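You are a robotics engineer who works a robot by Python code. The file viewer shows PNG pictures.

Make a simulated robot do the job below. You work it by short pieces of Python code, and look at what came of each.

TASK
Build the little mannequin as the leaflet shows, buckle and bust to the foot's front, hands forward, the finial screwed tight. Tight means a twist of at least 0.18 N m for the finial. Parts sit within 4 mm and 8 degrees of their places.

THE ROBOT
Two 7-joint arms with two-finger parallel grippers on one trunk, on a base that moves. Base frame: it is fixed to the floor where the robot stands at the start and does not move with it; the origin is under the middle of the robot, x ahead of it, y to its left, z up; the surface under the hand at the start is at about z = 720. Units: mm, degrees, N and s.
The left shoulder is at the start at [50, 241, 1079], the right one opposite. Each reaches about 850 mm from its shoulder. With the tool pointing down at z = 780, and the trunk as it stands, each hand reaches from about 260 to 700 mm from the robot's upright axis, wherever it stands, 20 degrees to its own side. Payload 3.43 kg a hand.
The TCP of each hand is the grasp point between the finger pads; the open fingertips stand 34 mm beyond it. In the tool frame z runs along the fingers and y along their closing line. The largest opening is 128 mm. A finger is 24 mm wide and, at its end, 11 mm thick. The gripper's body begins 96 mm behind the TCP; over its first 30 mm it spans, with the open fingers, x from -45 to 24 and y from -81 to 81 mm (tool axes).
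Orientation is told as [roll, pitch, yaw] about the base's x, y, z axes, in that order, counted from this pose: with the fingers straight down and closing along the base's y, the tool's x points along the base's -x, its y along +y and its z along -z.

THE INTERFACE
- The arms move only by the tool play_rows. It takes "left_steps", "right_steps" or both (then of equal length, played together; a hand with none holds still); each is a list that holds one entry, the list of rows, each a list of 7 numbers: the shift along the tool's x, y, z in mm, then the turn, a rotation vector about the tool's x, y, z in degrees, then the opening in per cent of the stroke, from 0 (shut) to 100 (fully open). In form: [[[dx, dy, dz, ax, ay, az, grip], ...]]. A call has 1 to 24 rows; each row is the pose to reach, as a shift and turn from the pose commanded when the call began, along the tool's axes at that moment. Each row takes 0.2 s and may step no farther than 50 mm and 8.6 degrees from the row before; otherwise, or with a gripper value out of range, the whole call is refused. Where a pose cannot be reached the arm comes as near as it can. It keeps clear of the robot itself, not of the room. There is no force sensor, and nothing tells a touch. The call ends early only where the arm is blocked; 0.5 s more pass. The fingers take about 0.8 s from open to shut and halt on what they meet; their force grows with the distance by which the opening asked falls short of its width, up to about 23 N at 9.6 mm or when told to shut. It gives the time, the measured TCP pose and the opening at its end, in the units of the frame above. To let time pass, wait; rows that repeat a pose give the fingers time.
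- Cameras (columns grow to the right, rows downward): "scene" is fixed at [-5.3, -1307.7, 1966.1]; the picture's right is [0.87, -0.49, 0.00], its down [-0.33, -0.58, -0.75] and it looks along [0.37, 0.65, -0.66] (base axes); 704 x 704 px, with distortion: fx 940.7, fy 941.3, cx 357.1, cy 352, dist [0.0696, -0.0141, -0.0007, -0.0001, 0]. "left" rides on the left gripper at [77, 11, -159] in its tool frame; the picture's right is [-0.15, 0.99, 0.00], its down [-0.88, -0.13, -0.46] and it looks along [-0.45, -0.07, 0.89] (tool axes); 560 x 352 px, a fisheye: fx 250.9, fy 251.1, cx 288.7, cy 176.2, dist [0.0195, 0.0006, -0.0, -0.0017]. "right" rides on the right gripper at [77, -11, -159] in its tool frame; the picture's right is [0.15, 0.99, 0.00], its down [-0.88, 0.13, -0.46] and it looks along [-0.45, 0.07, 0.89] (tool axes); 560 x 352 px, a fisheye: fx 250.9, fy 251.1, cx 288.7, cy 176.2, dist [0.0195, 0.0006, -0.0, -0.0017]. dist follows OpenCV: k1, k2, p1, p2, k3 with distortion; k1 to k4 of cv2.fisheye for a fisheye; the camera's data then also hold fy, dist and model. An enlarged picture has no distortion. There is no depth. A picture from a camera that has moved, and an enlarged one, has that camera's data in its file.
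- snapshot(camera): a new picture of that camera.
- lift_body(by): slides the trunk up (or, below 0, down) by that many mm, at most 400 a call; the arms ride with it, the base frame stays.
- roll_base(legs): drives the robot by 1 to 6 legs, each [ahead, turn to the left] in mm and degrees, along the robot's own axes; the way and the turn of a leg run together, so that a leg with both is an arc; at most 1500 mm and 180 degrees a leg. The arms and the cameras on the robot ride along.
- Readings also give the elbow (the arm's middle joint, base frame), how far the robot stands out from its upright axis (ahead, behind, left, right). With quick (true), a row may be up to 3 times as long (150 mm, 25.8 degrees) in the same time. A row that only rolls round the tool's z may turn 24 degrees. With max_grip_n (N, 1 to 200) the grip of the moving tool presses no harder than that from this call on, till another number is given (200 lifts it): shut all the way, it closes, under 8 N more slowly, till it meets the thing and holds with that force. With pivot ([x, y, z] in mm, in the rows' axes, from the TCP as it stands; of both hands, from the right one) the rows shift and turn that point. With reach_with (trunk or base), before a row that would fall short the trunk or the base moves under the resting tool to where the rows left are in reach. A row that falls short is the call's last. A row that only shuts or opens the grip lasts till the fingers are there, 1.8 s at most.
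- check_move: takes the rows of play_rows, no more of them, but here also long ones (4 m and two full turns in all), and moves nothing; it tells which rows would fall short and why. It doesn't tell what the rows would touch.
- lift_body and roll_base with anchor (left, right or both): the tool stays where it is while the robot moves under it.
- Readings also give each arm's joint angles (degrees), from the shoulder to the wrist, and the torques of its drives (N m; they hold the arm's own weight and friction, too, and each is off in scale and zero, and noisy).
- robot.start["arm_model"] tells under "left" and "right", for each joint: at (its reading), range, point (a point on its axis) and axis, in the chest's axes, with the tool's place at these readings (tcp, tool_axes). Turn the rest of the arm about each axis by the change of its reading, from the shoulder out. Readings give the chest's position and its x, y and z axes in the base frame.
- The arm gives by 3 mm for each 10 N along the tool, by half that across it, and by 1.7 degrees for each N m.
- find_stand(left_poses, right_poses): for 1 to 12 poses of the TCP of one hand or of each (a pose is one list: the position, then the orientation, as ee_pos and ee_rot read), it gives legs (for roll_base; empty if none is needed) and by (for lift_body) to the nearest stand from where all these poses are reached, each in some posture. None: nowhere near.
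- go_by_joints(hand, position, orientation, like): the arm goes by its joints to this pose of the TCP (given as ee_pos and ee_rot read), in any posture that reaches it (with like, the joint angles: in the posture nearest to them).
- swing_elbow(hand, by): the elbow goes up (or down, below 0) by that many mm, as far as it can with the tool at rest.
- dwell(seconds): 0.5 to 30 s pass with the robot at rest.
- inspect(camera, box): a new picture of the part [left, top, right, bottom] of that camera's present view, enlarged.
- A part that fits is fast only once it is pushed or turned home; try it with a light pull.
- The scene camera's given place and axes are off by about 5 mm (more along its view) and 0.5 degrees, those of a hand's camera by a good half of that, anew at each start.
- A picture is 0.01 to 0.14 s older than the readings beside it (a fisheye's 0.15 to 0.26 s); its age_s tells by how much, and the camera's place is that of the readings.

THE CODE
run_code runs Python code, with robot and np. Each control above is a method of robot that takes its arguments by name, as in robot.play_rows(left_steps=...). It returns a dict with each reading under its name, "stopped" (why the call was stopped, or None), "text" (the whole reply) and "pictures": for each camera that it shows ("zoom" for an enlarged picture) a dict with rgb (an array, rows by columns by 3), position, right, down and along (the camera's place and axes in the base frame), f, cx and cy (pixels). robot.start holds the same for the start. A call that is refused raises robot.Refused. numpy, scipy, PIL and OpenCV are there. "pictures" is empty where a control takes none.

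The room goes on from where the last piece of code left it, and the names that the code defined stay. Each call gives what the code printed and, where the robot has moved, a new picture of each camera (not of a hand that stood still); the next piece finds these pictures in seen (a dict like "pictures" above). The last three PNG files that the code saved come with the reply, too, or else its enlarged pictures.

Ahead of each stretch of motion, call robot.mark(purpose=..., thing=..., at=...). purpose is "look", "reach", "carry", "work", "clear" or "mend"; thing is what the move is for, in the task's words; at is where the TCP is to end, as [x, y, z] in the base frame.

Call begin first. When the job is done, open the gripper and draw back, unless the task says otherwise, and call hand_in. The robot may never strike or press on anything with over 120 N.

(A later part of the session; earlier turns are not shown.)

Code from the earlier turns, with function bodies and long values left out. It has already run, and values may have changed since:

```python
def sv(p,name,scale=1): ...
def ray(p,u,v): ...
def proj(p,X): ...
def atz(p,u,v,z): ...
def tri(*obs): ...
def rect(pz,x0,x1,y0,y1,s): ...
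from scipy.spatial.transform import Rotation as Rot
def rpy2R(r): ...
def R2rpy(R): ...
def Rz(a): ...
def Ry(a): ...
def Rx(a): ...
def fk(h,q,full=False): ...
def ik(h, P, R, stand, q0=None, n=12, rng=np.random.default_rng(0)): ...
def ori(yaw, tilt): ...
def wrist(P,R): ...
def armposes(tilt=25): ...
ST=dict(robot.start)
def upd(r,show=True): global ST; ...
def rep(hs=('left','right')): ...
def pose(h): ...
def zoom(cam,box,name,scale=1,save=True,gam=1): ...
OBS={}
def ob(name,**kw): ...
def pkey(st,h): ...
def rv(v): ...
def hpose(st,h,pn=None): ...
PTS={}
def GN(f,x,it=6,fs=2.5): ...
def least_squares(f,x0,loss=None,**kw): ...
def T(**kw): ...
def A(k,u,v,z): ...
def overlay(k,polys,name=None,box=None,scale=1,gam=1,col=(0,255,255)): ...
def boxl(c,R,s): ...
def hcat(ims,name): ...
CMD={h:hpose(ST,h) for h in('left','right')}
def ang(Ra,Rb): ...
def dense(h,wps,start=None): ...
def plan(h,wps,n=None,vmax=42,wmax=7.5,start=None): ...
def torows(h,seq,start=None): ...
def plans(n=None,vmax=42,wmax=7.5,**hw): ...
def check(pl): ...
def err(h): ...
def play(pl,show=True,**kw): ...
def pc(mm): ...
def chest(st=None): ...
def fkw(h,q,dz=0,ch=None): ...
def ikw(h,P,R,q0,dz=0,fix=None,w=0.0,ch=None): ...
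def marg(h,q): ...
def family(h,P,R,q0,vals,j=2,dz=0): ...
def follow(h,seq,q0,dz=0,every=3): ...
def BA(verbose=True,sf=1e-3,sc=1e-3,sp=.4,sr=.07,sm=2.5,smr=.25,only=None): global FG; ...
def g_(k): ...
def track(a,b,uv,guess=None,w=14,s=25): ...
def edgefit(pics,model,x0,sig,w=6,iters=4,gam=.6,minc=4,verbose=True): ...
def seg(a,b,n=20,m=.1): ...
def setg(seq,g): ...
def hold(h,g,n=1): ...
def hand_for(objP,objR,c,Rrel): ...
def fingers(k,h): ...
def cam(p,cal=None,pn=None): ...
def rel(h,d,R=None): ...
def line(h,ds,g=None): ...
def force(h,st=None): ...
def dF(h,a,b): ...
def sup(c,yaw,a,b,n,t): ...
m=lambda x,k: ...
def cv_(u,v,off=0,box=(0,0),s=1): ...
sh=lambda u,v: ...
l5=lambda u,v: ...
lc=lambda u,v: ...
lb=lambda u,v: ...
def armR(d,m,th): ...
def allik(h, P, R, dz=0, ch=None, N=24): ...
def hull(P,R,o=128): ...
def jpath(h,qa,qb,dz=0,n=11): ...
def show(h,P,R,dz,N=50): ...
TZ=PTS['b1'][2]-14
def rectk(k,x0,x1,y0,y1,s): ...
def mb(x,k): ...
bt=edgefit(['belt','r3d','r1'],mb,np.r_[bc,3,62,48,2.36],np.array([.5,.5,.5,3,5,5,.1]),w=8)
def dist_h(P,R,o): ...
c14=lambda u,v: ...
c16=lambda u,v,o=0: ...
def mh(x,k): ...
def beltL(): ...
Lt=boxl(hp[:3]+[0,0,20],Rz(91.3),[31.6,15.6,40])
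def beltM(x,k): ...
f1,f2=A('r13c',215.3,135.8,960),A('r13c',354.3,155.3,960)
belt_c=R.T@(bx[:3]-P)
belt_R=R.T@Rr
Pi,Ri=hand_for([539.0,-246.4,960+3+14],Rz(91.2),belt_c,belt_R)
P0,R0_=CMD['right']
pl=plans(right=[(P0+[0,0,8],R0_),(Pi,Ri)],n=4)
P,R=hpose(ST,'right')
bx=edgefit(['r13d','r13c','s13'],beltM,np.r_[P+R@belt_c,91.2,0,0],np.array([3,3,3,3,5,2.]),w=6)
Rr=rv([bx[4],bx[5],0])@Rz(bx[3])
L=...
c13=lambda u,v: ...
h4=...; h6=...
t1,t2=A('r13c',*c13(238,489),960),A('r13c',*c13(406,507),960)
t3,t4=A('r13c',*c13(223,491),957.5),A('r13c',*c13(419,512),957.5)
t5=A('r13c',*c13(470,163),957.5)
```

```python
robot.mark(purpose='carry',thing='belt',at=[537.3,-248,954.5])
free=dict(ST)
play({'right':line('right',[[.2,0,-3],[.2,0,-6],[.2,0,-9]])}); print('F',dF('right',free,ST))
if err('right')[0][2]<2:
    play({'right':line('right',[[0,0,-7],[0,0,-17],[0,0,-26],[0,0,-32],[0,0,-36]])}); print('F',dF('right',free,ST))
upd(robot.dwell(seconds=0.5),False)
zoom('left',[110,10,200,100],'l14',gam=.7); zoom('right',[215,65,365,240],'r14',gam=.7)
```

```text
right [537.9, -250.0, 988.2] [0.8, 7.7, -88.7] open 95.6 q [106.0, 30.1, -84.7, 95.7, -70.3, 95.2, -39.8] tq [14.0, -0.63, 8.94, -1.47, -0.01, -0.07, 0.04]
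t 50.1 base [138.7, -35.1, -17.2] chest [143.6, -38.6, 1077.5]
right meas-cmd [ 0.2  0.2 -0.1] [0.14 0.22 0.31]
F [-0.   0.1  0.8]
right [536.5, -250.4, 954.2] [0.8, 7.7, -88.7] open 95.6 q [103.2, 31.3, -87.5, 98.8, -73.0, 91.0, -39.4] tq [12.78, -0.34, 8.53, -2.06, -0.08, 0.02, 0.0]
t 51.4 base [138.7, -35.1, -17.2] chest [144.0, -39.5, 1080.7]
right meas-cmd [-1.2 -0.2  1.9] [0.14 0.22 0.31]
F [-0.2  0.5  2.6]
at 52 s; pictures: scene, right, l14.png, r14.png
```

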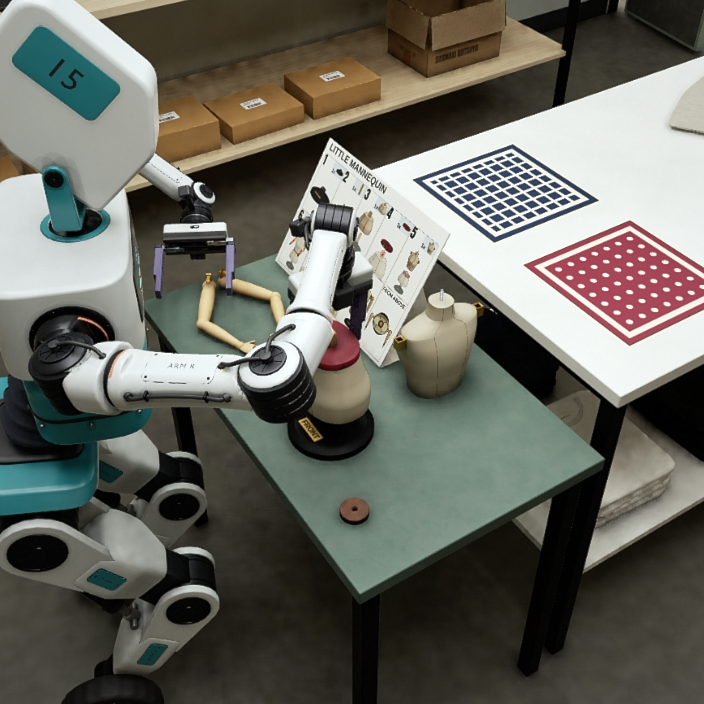

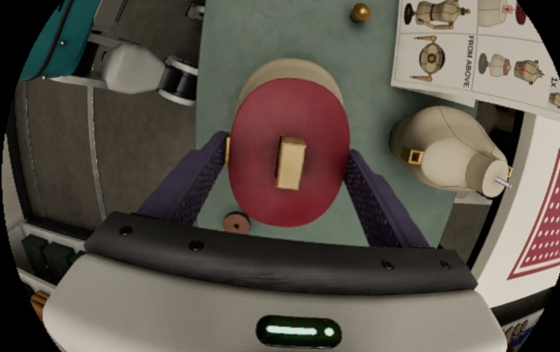

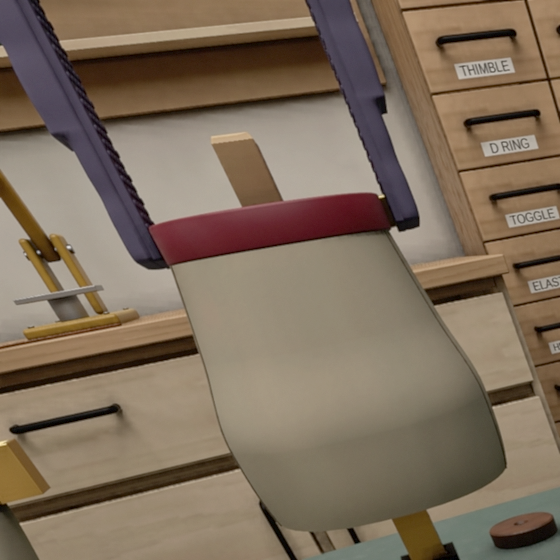

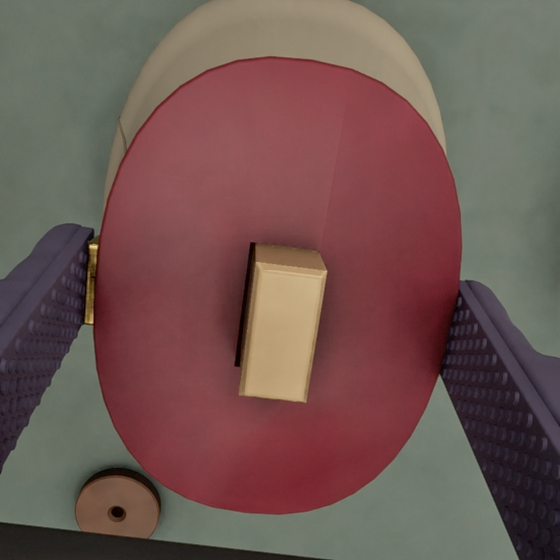

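```python
zoom('right',[385,90,520,215],'r14t',save=False); zoom('right',[330,0,390,50],'r14f',save=False); zoom('left',[20,70,125,185],'l14t',save=False); zoom('right',[205,190,265,250],'r14c',save=False)
hcat([overlay('r14t',[],scale=1.6,gam=.8),overlay('r14f',[],gam=.8),overlay('r14c',[],gam=.8,scale=.8)],'o')
hcat([overlay('r5t',[],scale=1.6,gam=.8,box=(0,120,560,400)),overlay('l14t',[],scale=2.5,gam=.8,box=(60,360,360,560))],'o2')
```

```text
at 52 s; pictures: o.png, o2.png
```

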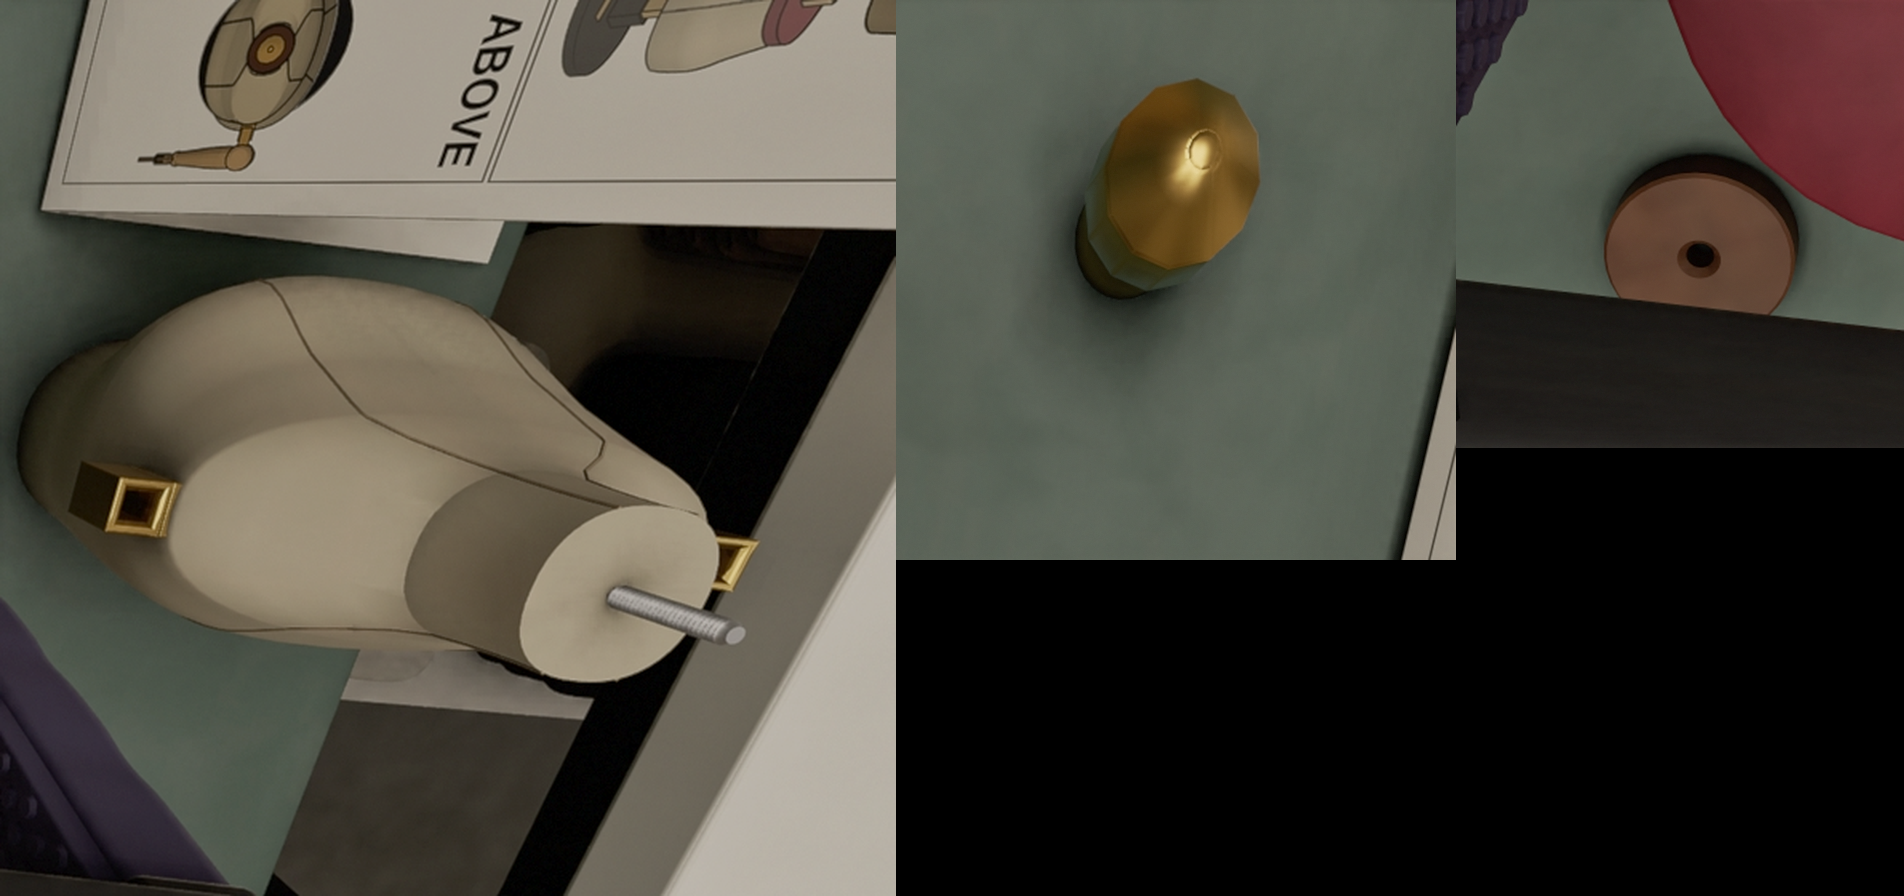

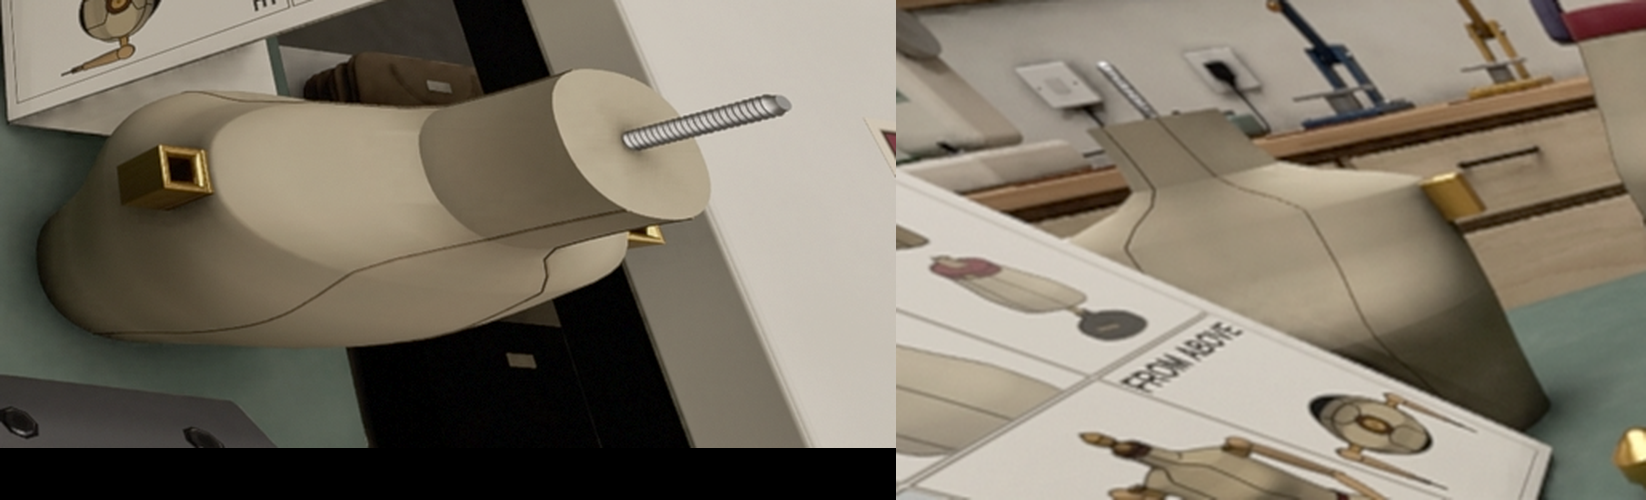

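```python
ob('stud',r14t=c16(735.5,634.5)); ob('tsock',r14t=c16(134,505)); ob('lf1',r14t=c16(63,183)); ob('fin',r14f=(1204-896,150)); ob('collar',r14c=cv_(1698,258,1456,(0,0),.8))
BA(sm=4,smr=.35,sp=.5,sr=.08,only=['s1','b1','stud','tsock','fin','collar'])
ts1=PTS['tsock']; ts2=A('torso',546,150,ts1[2]); print(ts1,ts2,(ts1+ts2)/2,np.linalg.norm(ts1-ts2)); TY=np.degrees(np.arctan2(*(ts2-ts1)[1::-1])); print(TY)
TC=np.r_[(PTS['stud'][:2]+(ts1+ts2)[:2]/2)/2,TZ]; print('TC',TC)
def curve(ka,pa,kb,pb):
    pb=np.array(pb,float); D=np.concatenate([np.linspace(a,b,30) for a,b in zip(pb,pb[1:])]); out=[]
    for uv in pa:
        o,d=ray(cam(ka),*uv); t0=(TC-o+[0,0,120])@d; X=o+d*np.arange(t0-130,t0+130,.3)[:,None]; q=proj(cam(kb),X)
        dist=np.linalg.norm(q[:,None]-D[None],axis=2).min(1); i=dist.argmin(); out.append(np.r_[Rz(-TY)@(X[i]-TC),dist[i]])
    return np.array(out).round(1)
lt=lambda u,v:cv_(u,v,896,(60,360),2.5); r5=lambda u,v:cv_(u,v,0,(0,120),1.6)
print('front',curve('r14t',[c16(*p) for p in [(264,281),(279,293),(293,319),(310,352),(335,385),(365,414),(420,444),(499,473)]],'l14t',[lt(*p) for p in [(1158,120),(1212,173),(1260,195),(1306,211),(1326,245),(1346,285),(1366,322),(1390,348),(1415,375),(1436,400)]]))
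print('back',curve('torso',[(337,240),(289,335),(298,390),(307,440),(309,490),(308,560),(305,630),(302,690)],'r5t',[r5(*p) for p in [(620,212),(527,233),(440,250),(354,270),(325,288),(295,309),(262,323),(220,331),(160,334),(95,334)]]))
for k,pp in [('r3t',[(75,450),(68,400),(70,350),(77,290),(85,230),(88,195)]),('r3t',[(313,160),(322,200),(335,245),(360,290),(385,328),(402,358)]),('r14t',[c16(*p) for p in [(300,276),(350,278),(420,290)]])]:
    for uv in pp:
        o,d=ray(cam(k),*uv); o=Rz(-TY)@(o-TC); d=Rz(-TY)@d; print(k,[(o+d*(x-o[0])/d[0]).round(0).tolist() for x in(-15,0,15)])
```

```text
cost 35.3 346
scene [-2.11 -2.16  7.93 -0.19 -0.01  0.21  0.    0.   -0.  ] +- [2.07 1.7  2.43 0.06 0.08 0.05 0.   0.   0.  ]
left [-6.77  1.33  5.09  0.16 -0.12  0.07  0.   -0.    0.  ] +- [0.48 0.39 0.5  0.09 0.11 0.07 0.   0.   0.  ]
right [-2.    1.15  2.24 -0.03  0.25  0.05  0.   -0.    0.  ] +- [0.4  0.41 0.48 0.1  0.09 0.07 0.   0.   0.  ]
fg [11.53  0.61 33.47]
[('left', [-0.25, -0.01, -0.08, -0.0, 0.02, 0.02]), ('left', [0.16, -0.03, 0.1, -0.02, -0.01, 0.04]), ('left', [0.04, 0.08, 0.22, -0.0, -0.02, 0.01]), ('left', [0.0, 0.0, -0.0, 0.0, -0.0, -0.0]), ('left', [0.28, 0.18, 0.12, 0.02, -0.03, -0.04]), ('right', [-0.0, -0.01, -0.52, 0.02, 0.04, 0.04]), ('right', [-0.0, 0.0, 0.0, 0.0, 0.0, 0.0]), ('right', [0.01, -0.04, 0.08, 0.02, 0.02, -0.03]), ('right', [-0.16, -0.37, -0.73, -0.06, 0.02, -0.0]), ('right', [-0.05, 0.21, 0.7, 0.01, -0.01, -0.0])]
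s1 [ 525.1 -231.5  774.8] [0.4 0.4 0.6]
b1 [ 576.6 -478.3  733.6] [0.6 0.5 0.7]
stud [ 774.4 -232.8  943.7] [0.7 0.5 0.6]
tsock [ 686.  -238.   869.5] [0.6 0.4 0.7]
fin [621.8 -52.5 762.4] [0.5 0.9 1.1]
collar [ 481.2 -437.6  732.1] [0.5 0.5 0.8]
big [('tsock', 'r14t', array([3.4, 1. ]))]
[ 685.99 -238.    869.45] [ 863.15 -228.53  869.45] [ 774.57 -233.27  869.45] 177.40830676577494
3.060328155701787
TC [ 774.51 -233.04  719.52]
front [[-35.5  64.8  95.4   0.1]
 [-35.5  61.5 103.8   0. ]
 [-35.2  54.3 112.9   0.1]
 [-34.7  45.6 123.5   0.1]
 [-36.   37.8 138.8   0.1]
 [-35.8  31.7 152.2   0.3]
 [-25.1  26.3 160.5   0. ]
 [-13.7  22.5 173.5   0.2]]
back [[-12.  -22.7 173.5   0.2]
 [-34.3 -30.6 151.2   0.2]
 [-35.5 -38.5 135.2   0.1]
 [-34.7 -43.9 118.3   0.3]
 [-33.8 -45.6  98.3   0.4]
 [-31.  -44.4  66.1   0.6]
 [-27.9 -41.9  32.    0. ]
 [-25.2 -39.6   1.9   0.8]]
r3t [[-15.0, -54.0, 127.0], [0.0, -50.0, 126.0], [15.0, -46.0, 124.0]]
r3t [[-15.0, -57.0, 108.0], [0.0, -53.0, 106.0], [15.0, -50.0, 104.0]]
r3t [[-15.0, -57.0, 88.0], [0.0, -53.0, 85.0], [15.0, -49.0, 82.0]]
r3t [[-15.0, -54.0, 63.0], [0.0, -50.0, 59.0], [15.0, -47.0, 54.0]]
r3t [[-15.0, -51.0, 36.0], [0.0, -47.0, 31.0], [15.0, -43.0, 26.0]]
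r3t [[-15.0, -50.0, 20.0], [-0.0, -46.0, 14.0], [15.0, -42.0, 9.0]]
r3t [[-15.0, 47.0, -7.0], [-0.0, 55.0, -13.0], [15.0, 63.0, -20.0]]
r3t [[-15.0, 50.0, 12.0], [0.0, 58.0, 6.0], [15.0, 66.0, -0.0]]
r3t [[-15.0, 54.0, 32.0], [0.0, 62.0, 26.0], [15.0, 71.0, 21.0]]
r3t [[-15.0, 63.0, 50.0], [0.0, 72.0, 46.0], [15.0, 80.0, 41.0]]
r3t [[-15.0, 72.0, 65.0], [0.0, 81.0, 61.0], [15.0, 90.0, 57.0]]
r3t [[-15.0, 78.0, 77.0], [0.0, 87.0, 74.0], [15.0, 96.0, 70.0]]
r14t [[-15.0, 68.0, 82.0], [0.0, 70.0, 62.0], [15.0, 71.0, 42.0]]
r14t [[-15.0, 68.0, 104.0], [-0.0, 69.0, 85.0], [15.0, 71.0, 66.0]]
r14t [[-15.0, 66.0, 131.0], [0.0, 67.0, 114.0], [15.0, 68.0, 97.0]]
at 52 s; pictures: none, as the robot has not moved
```

```python
robot.mark(purpose='clear',thing='belt',at=[537,-250,1054])
play({'right':hold('right',pc(116))})
assert ST['right_opening']>108
before={h:pose(h)[0] for h in CMD}
r=upd(robot.lift_body(by=100))
for h in CMD: CMD[h]=(CMD[h][0]+[0,0,100],CMD[h][1]); print(h,err(h))
Rt=ori(180+TY,25)
tipT=TC+[0,0,181.5]+Rz(TY)@[1.5,0,0]; Pt=tipT-33.5*Rt[:,2]; print(Pt)
P0,R0_=CMD['right']
seq=plan('right',[([650,-262,1050],ori(-135,16),pc(90)),(Pt-Rt[:,2]*25+[0,0,30],Rt,pc(80))])
follow('right',seq,ST['right_joint angles'],every=4); r=check({'right':seq})
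print([hull(P,R)[hull(P,R)[:,0].argmax()].round(0).tolist() for P,R,g in seq[-3:]])
```

```text
right [537.2, -249.7, 952.4] [1.1, 7.5, -88.7] open 115.5 q [103.2, 31.3, -87.6, 99.1, -73.5, 90.8, -39.2] tq [14.38, -0.7, 9.1, -1.54, 0.04, -0.08, 0.08]
t 52.6 base [138.7, -35.1, -17.2] chest [144.1, -39.5, 1080.6]
right meas-cmd [-0.5  0.5  0.1] [-0.05 -0.08  0.27]
left [452.4, 173.5, 911.6] [0.9, 79.4, 65.9] open 127.8 q [102.3, 93.8, -145.7, 101.0, 163.6, -79.8, 48.8] tq [5.08, -1.82, 3.38, 0.6, 0.61, -0.98, 0.04]
right [536.0, -249.4, 1051.2] [1.2, 7.5, -88.6] open 115.5 q [103.6, 31.3, -87.7, 99.1, -73.1, 90.8, -39.2] tq [14.23, -0.17, 9.66, -1.99, 0.19, 0.01, 0.08]
t 54.3 base [138.7, -35.1, -17.2] chest [145.1, -40.6, 1177.7]
left (array([ 0.4,  1.5, -0.4]), array([ 0.61, -0.1 ,  0.01]))
right (array([-1.7,  0.8, -1.1]), array([-0.05, -0.18,  0.36]))
[ 761.87 -233.71  931.38]
0 [ 543. -252. 1052.] [104.  31. -88.  98. -73.  90. -38.] e 0.1 m 25 elb [ 335. -502. 1243.]
4 [ 613. -261. 1051.] [103.  28. -90.  86. -76.  84. -18.] e 0.0 m 31 elb [ 348. -488. 1241.]
8 [ 687. -258. 1038.] [102.  22. -93.  76. -82.  75.   7.] e 0.0 m 40 elb [ 371. -462. 1236.]
12 [ 748. -236.  987.] [  98.   11. -100.   67.  -94.   66.   37.] e 0.0 m 34 elb [ 402. -413. 1219.]
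13 [ 751. -234.  984.] [  98.   10. -100.   66.  -95.   65.   39.] e 0.0 m 33 elb [ 404. -409. 1218.]
14 rows: every row is in reach
[[774.0, -311.0, 970.0], [779.0, -309.0, 961.0], [781.0, -308.0, 958.0]]
at 54 s; pictures: scene, right, left
```

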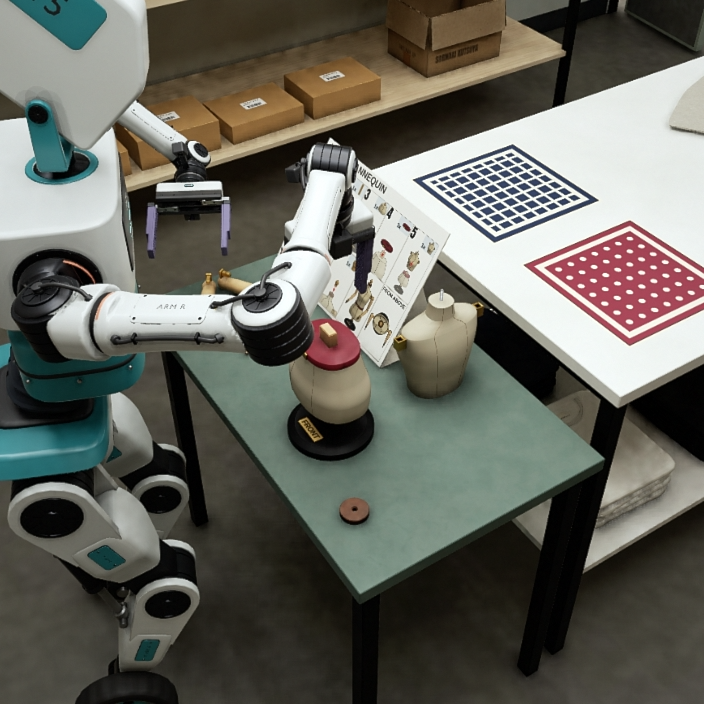

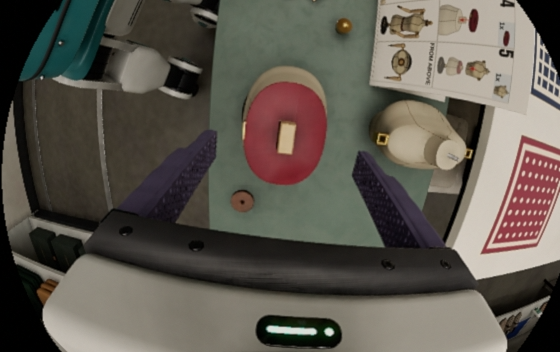

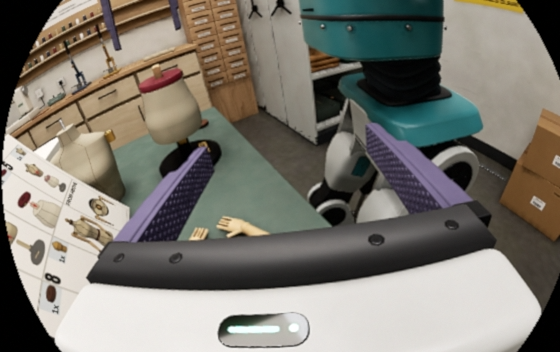

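```python
CMD['right']=(CMD['right'][0]+[-1.1,.5,-.8],rv([-.05,-.1,.25])@CMD['right'][1])
seq=plan('right',[([650,-262,1050],ori(-135,16),pc(90)),(Pt-Rt[:,2]*25+[0,0,22],Rt,pc(78)),(Pt,Rt)])
r=check({'right':seq})
if 'every row' in r['text']:
    robot.mark(purpose='reach',thing='torso',at=[float(a) for a in Pt])
    play({'right':seq})
    zoom('scene',[385,270,505,390],'s15',save=False); zoom('right',[205,75,375,240],'r15',save=False)
    hcat([overlay('r15',fingers('r15','right')+[PTS['stud']],gam=.7,scale=1.3),overlay('s15',fingers('s15','right'),gam=.7)],'o')
```

```text
16 rows: every row is in reach
right [761.8, -234.9, 932.2] [0.0, 24.9, -177.4] open 77.5 q [92.3, 7.6, -101.5, 61.3, -97.7, 61.0, 38.0] tq [17.72, 0.58, 7.83, -0.76, -0.43, -0.28, 0.11]
t 58.0 base [138.7, -35.1, -17.2] chest [143.5, -40.7, 1180.2]
right meas-cmd [-0.1 -1.2  0.8] [-0.    0.1  -0.46]
at 58 s; pictures: scene, right, o.png
```

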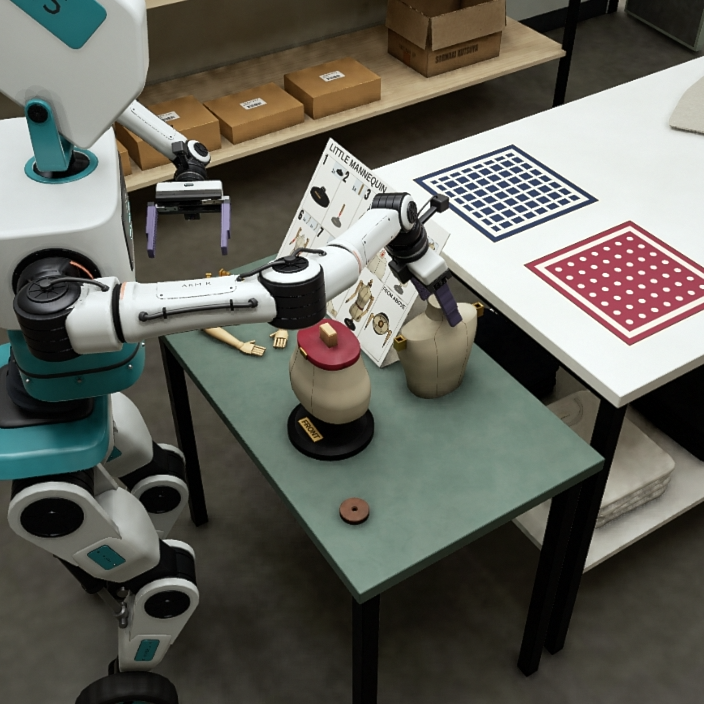

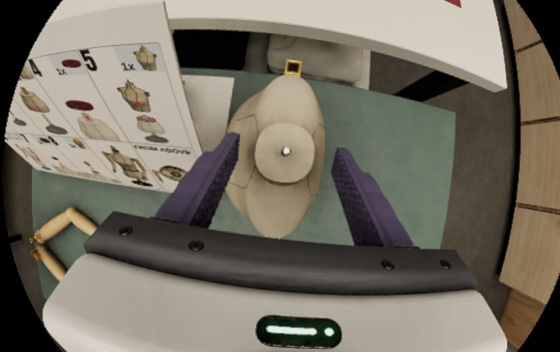

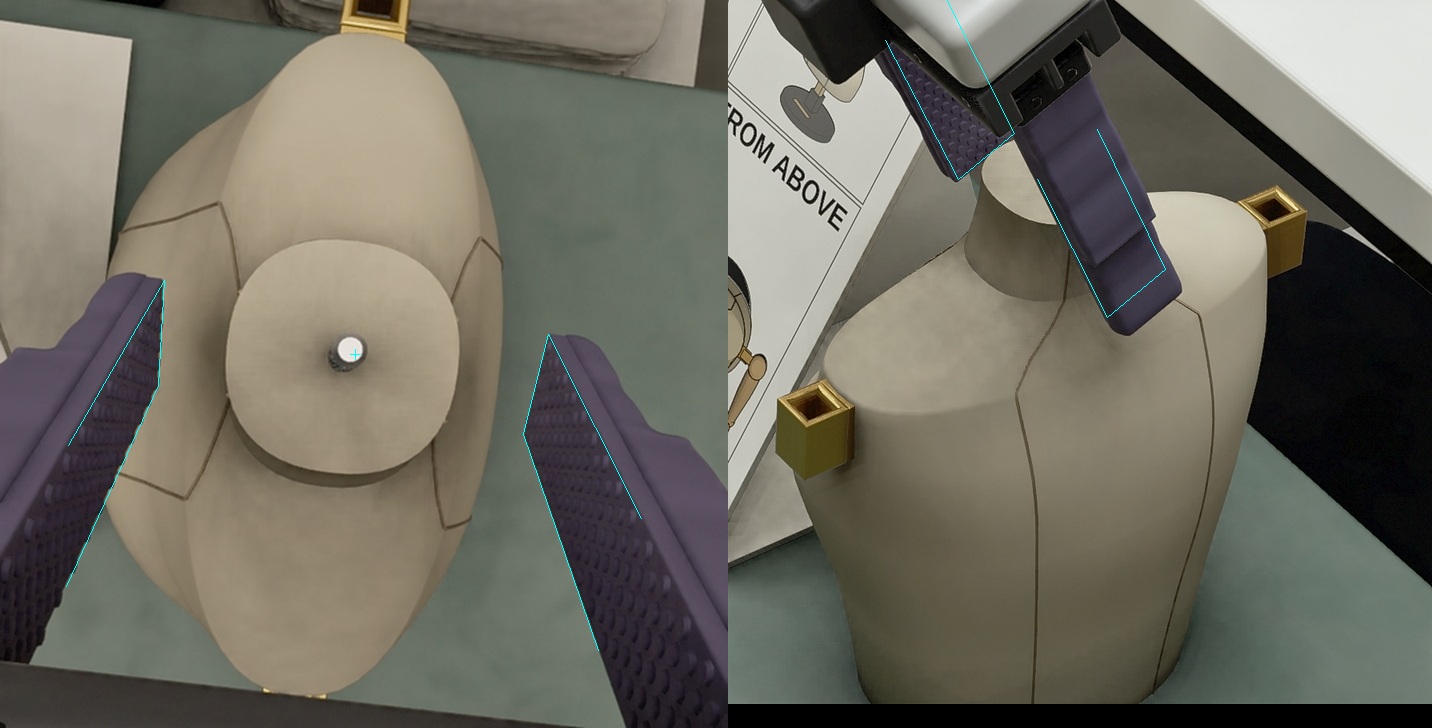

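```python
play({'right':line('right',[[0,1.6,-.8]],0)+line('right',[[0,1.6,-.8]]*4,0)})
zoom('scene',[290,305,370,385],'s16',save=False); zoom('right',[205,50,375,240],'r16',save=False); zoom('left',[125,50,195,120],'l16',save=False); zoom('scene',[385,270,505,410],'s16t',save=False)
def tenM(x,k):
    Rr=Rz(x[3]); W=lambda P:x[:3]+(Rr@np.array(P).T).T; hx,hy=15.8,7.8
    if k=='s16':
        return [W(seg([-hx,-hy,-24],[-hx,-hy,-3])),W(seg([hx,hy,-24],[hx,hy,-3])),W(seg([-hx,hy,-24],[-hx,hy,-3])),W(seg([-hx,-hy,-2.5],[-hx,hy,-2.5])),W(seg([-hx,hy,-2.5],[hx,hy,-2.5])),W(seg([hx-1.3,-hy+1.3,0],[-hx+1.3,-hy+1.3,0])),W(seg([hx-1.3,-hy+1.3,0],[hx-1.3,hy-1.3,0]))]
    return [W(seg([hx,-hy,-24],[hx,-hy,-3])),W(seg([hx,hy,-24],[hx,hy,-3])),W(seg([hx,-hy,-2.5],[hx,hy,-2.5]))]
tn=edgefit(['s16','l16'],tenM,np.array([539,-245.5,960,91.5]),np.array([3,3,.5,1.]),w=6)
Lt=boxl(tn[:3]-[0,0,14.25],Rz(tn[3]),[31.6,15.6,23.5])
hcat([overlay('r16',fingers('r16','right')+[PTS['stud']],gam=.7),overlay('s16',Lt,gam=.7),overlay('l16',Lt,gam=.7)],'o')
```

```text
right [761.5, -232.9, 931.6] [0.0, 24.9, -177.4] open 46.0 q [92.3, 7.3, -101.5, 61.2, -97.9, 60.9, 38.3] tq [17.34, -0.24, 8.06, -0.83, -0.32, -0.2, 0.04]
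t 59.4 base [138.7, -35.1, -17.2] chest [143.6, -40.7, 1180.1]
right meas-cmd [-0.4 -0.8  1. ] [-0.    0.1  -0.46]
fit [ 538.68 -245.87  960.48   92.03] rms 1.02 203
at 59 s; pictures: scene, right, o.png
```

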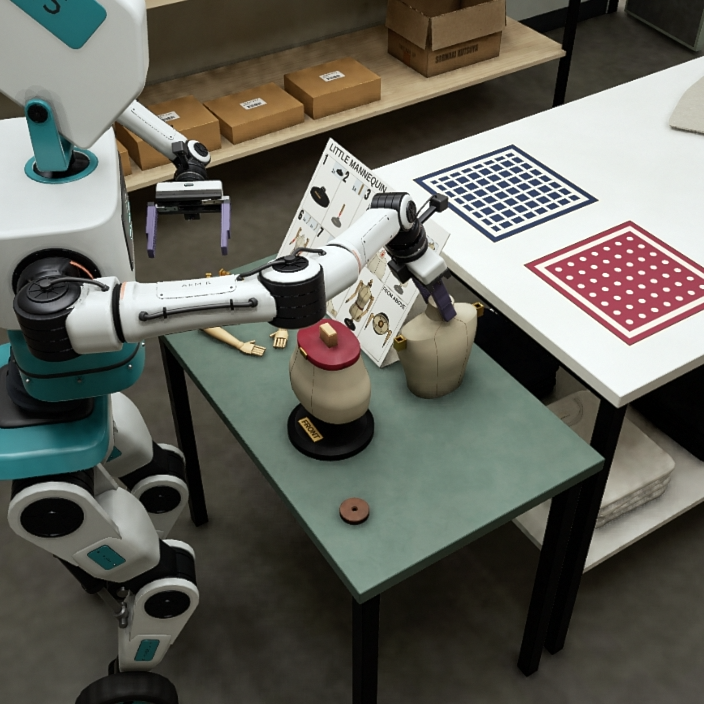

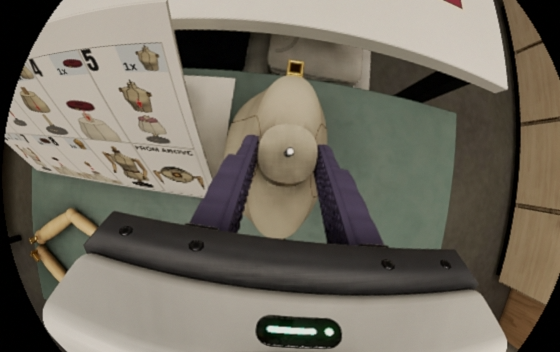

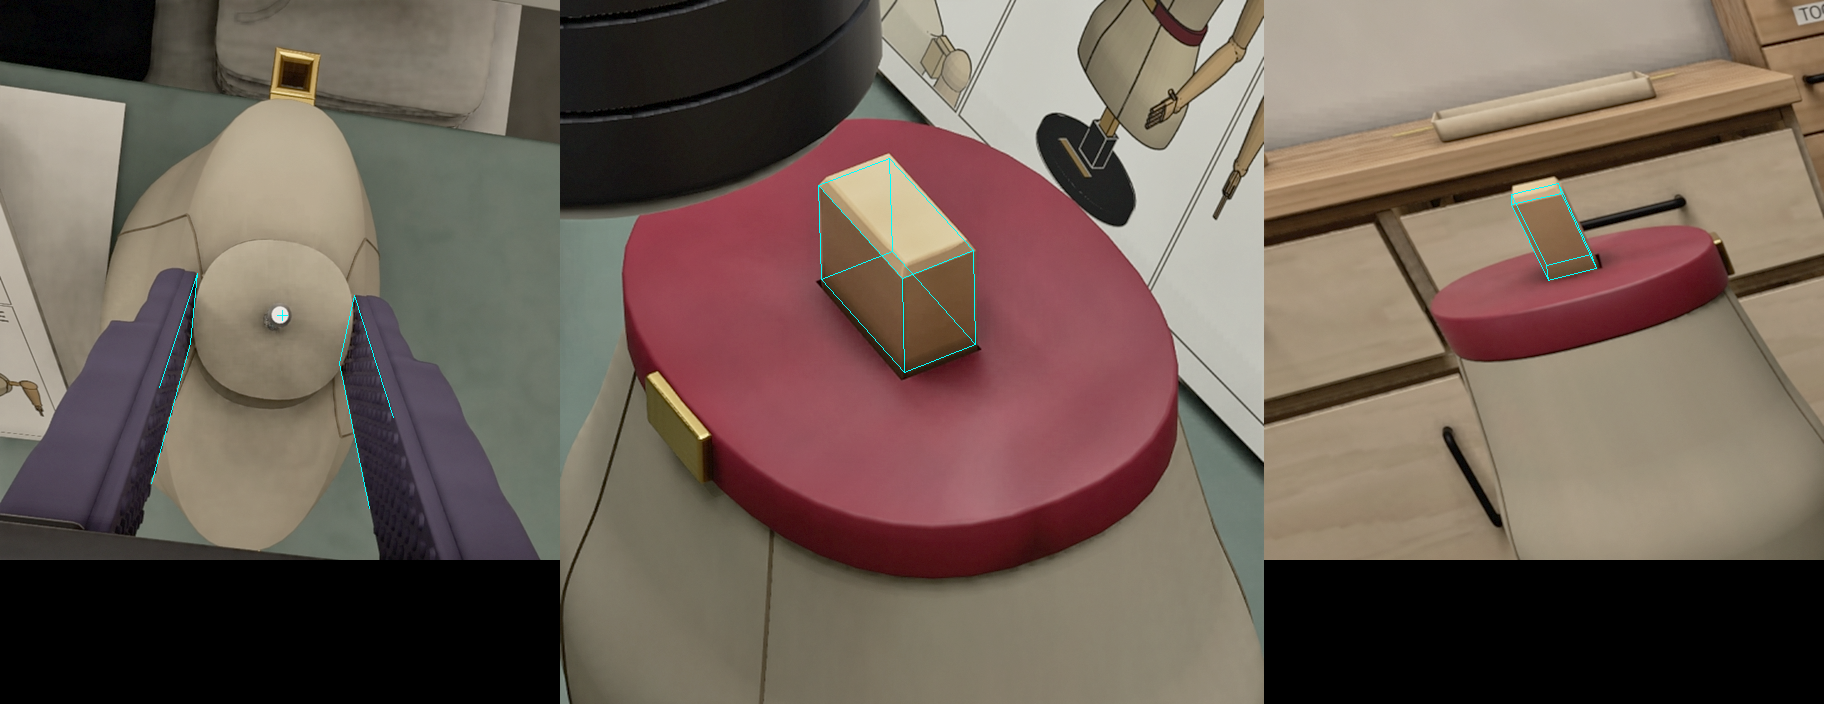

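```python
def tb(x,k):
    t={'torso':np.arange(170,310,3.),'s16t':np.arange(170,310,3.),'r14t':np.arange(155,200,3.),'r5t':np.arange(165,235,3.)}[k]
    return [sup([x[0],x[1],TZ],x[2],x[3],x[4],2.36,t)]
tbt=edgefit(['torso','r14t','r5t'],tb,np.array([TC[0],TC[1],TY,57,43]),np.array([.5,.5,.3,5,5]),w=8,minc=2)
P,R=hpose(ST,'right'); tor_c=R.T@(TC-P); tor_R=R.T@Rz(TY); free=dict(ST)
robot.mark(purpose='carry',thing='torso',at=[539,-258,1146])
play({'right':line('right',[[0,0,3],[-.5,-1,10],[-1.5,-3,20],[-3,-5,30]])}); print('F',dF('right',free,ST))
zoom('right',[205,50,375,240],'r17',save=False)
for uv in [(280,315),(296,70),(187,216),(367,239),(225,380)]: print(uv,track('r16','r17',uv))
hcat([overlay('r17',[],gam=.7),overlay('torso',tb(tbt,'torso'),gam=.7)],'o')
```

```text
fit [ 774.41 -232.65    3.08   55.74   41.61] rms 0.23 82
right [759.3, -238.1, 961.5] [-0.1, 24.7, -177.3] open 46.0 q [95.0, 8.7, -100.0, 62.9, -96.3, 63.8, 37.7] tq [20.75, 0.44, 9.91, -1.08, -0.73, -0.66, 0.06]
t 60.7 base [138.7, -35.1, -17.2] chest [144.0, -40.8, 1180.1]
right meas-cmd [ 0.4 -1.   0.9] [ 0.08  0.3  -0.32]
F [-0.3  0.3 -5.7]
(280, 315) ((280.0, 315.1), 0.99)
(296, 70) ((296.1, 69.7), 0.99)
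(187, 216) ((187.0, 215.9), 0.98)
(367, 239) ((367.0, 238.9), 1.0)
(225, 380) ((225.0, 380.0), 0.99)
at 61 s; pictures: scene, right, o.png
```

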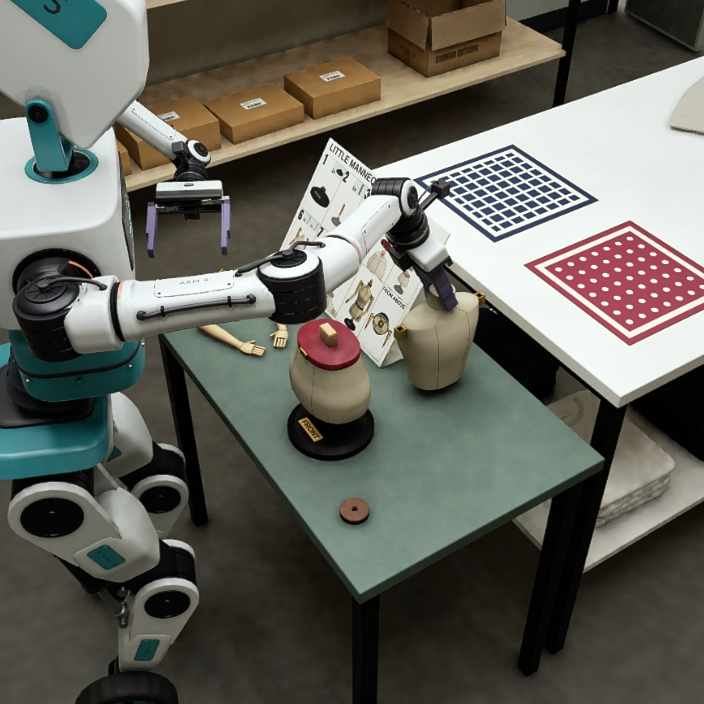

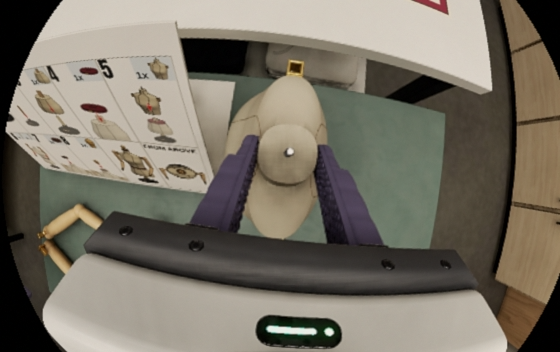

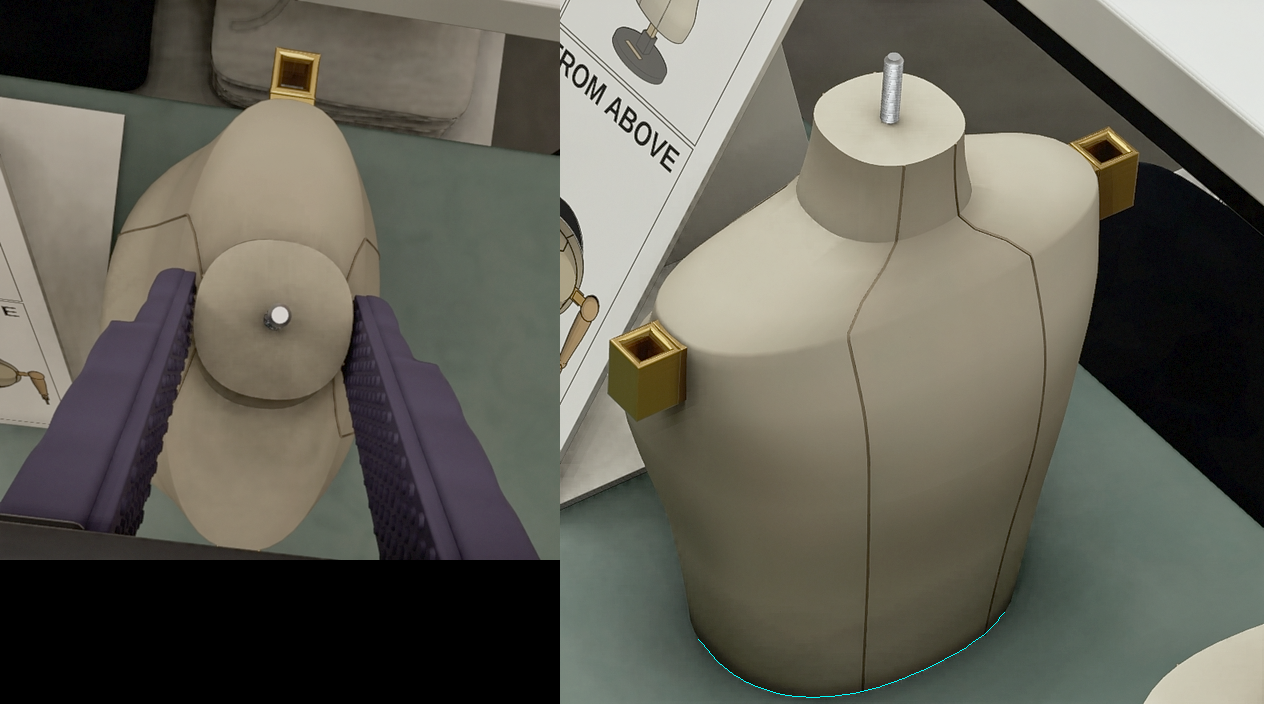

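```python
ow=[([762,-248,820],TY),([722,-262,950],14),([630,-262,992],50),([550,-249,980],86),([tn[0],tn[1],967.5],tn[3])]
wps=[hand_for(p,Rz(a),tor_c,tor_R) for p,a in ow]
pl=plans(right=wps,vmax=28,wmax=6)
follow('right',pl['right'],ST['right_joint angles'],every=5); r=check(pl)
if 'every row' in r['text']:
    play(pl); upd(robot.dwell(seconds=0.5),False)
    zoom('right',[205,50,375,240],'r18',save=False); zoom('scene',[280,280,380,380],'s18',save=False); zoom('left',[115,25,195,105],'l18',save=False); zoom('scene',[255,190,405,340],'s18b',save=False); zoom('left',[75,0,215,110],'l18b',save=False)
    for uv in [(280,315),(296,70),(187,216),(367,239),(225,380)]: print(uv,track('r16','r18',uv))
    def torL(C_,Rr): return [C_+(Rr@sup([0,0,0],0,tbt[3],tbt[4],2.36,np.arange(0,361,4.)).T).T]+[C_+Rr@np.array(p) for p in ([0,0,224.2],[88.7,0,150],[-88.7,0,150])]
    P,R=hpose(ST,'right'); C_=P+R@tor_c; Rr=R@tor_R; print('bottom',C_,np.degrees(Rot.from_matrix(Rr).as_euler('zyx')),tn)
    L=torL(C_,Rr)+Lt
    hcat([overlay('l18',L,gam=.7),overlay('s18',L,gam=.7),overlay('s18b',L,gam=.7)],'o')
```

```text
0 [ 758. -239.  970.] [  96.    9. -100.   64.  -96.   64.   38.] e 0.0 m 32 elb [ 406. -405. 1208.]
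5 [ 733. -257. 1102.] [107.  14. -93.  66. -88.  76.  31.] e 0.0 m 37 elb [ 383. -425. 1270.]
10 [ 669. -269. 1191.] [113.  24. -84.  73. -77.  85.   7.] e 0.0 m 30 elb [ 345. -466. 1296.]
15 [ 603. -271. 1203.] [111.  31. -77.  79. -67.  92. -19.] e 0.0 m 23 elb [ 323. -498. 1282.]
20 [ 546. -261. 1190.] [107.  33. -73.  83. -59. 100. -43.] e 0.0 m 15 elb [ 321. -509. 1263.]
22 [ 538. -259. 1180.] [105.  33. -72.  85. -59. 100. -46.] e 0.0 m 15 elb [ 322. -510. 1256.]
23 rows: every row is in reach
right [538.8, -258.2, 1181.7] [-0.3, 25.0, -88.7] open 46.0 q [104.8, 33.1, -71.4, 84.1, -58.8, 101.2, -46.1] tq [15.36, -0.97, 10.33, -1.4, 0.74, -0.57, -0.02]
t 65.5 base [138.7, -35.1, -17.2] chest [143.5, -39.5, 1177.8]
right meas-cmd [0.5 0.7 2.1] [ 0.09  0.27 -0.15]
(280, 315) ((279.9, 315.7), 0.95)
(296, 70) ((296.2, 69.6), 0.98)
(187, 216) ((186.9, 215.9), 0.98)
(367, 239) ((367.1, 238.8), 0.98)
(225, 380) ((224.2, 379.9), 0.98)
bottom [ 538.49 -244.95  969.34] [91.89  0.27  0.09] [ 538.68 -245.87  960.48   92.03]
at 66 s; pictures: scene, right, o.png
```

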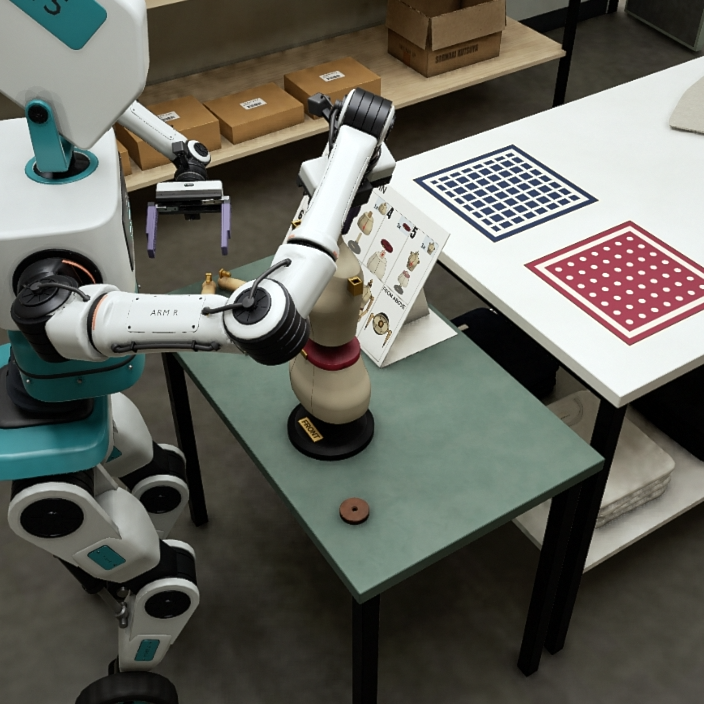

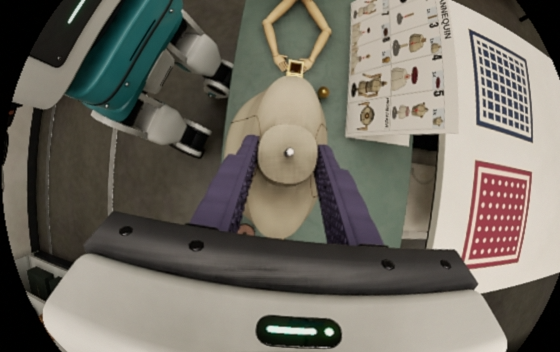

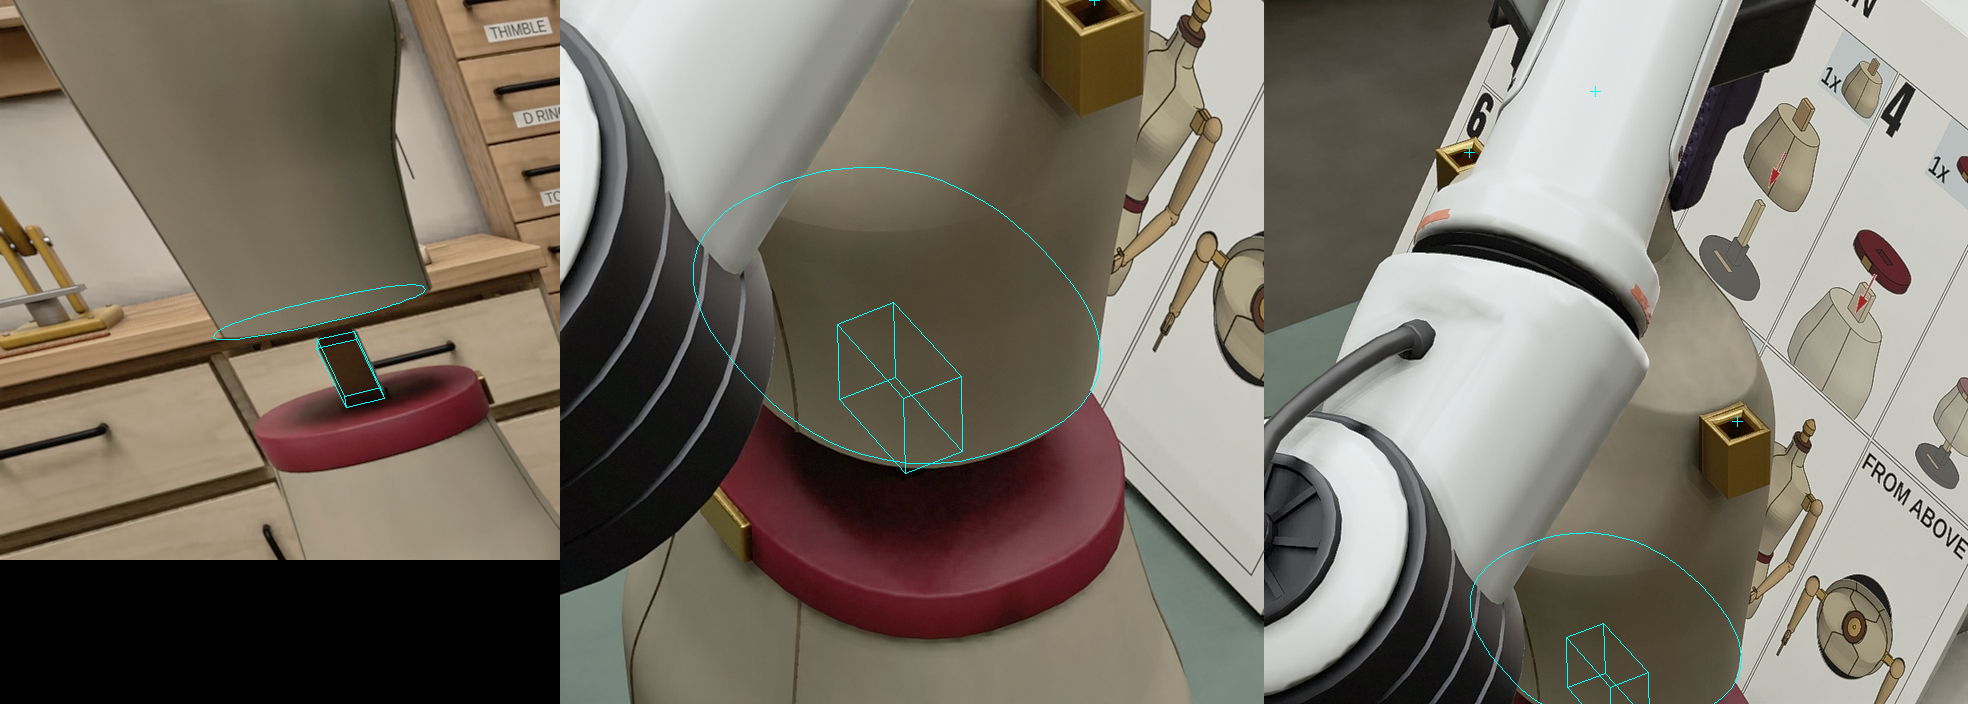

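```python
def tb2(x,k):
    t={'s18':np.arange(110,225,3.),'l18':np.arange(-75,75,3.)}[k]
    return [x[:3]+(Rr@sup([0,0,0],0,tbt[3],tbt[4],2.36,t).T).T]
b2=edgefit(['s18','l18'],tb2,C_.copy(),np.array([3,3,3.]),w=6,minc=2,gam=.5)
tn2=edgefit(['l18'],tenM,tn.copy(),np.array([3,.1,.1,.1]),w=4,gam=.4,minc=2)
L=torL(b2,Rr)[:1]+Lt
hcat([overlay('l18',L,gam=.5,box=(180,240,520,480),scale=3),overlay('s18',L,gam=.6,box=(180,280,580,520),scale=2.3)],'o')
```

```text
fit [ 536.73 -246.    969.63] rms 0.28 92
fit [ 538.08 -245.86  960.28   92.04] rms 0.29 64
at 66 s; pictures: o.png
```

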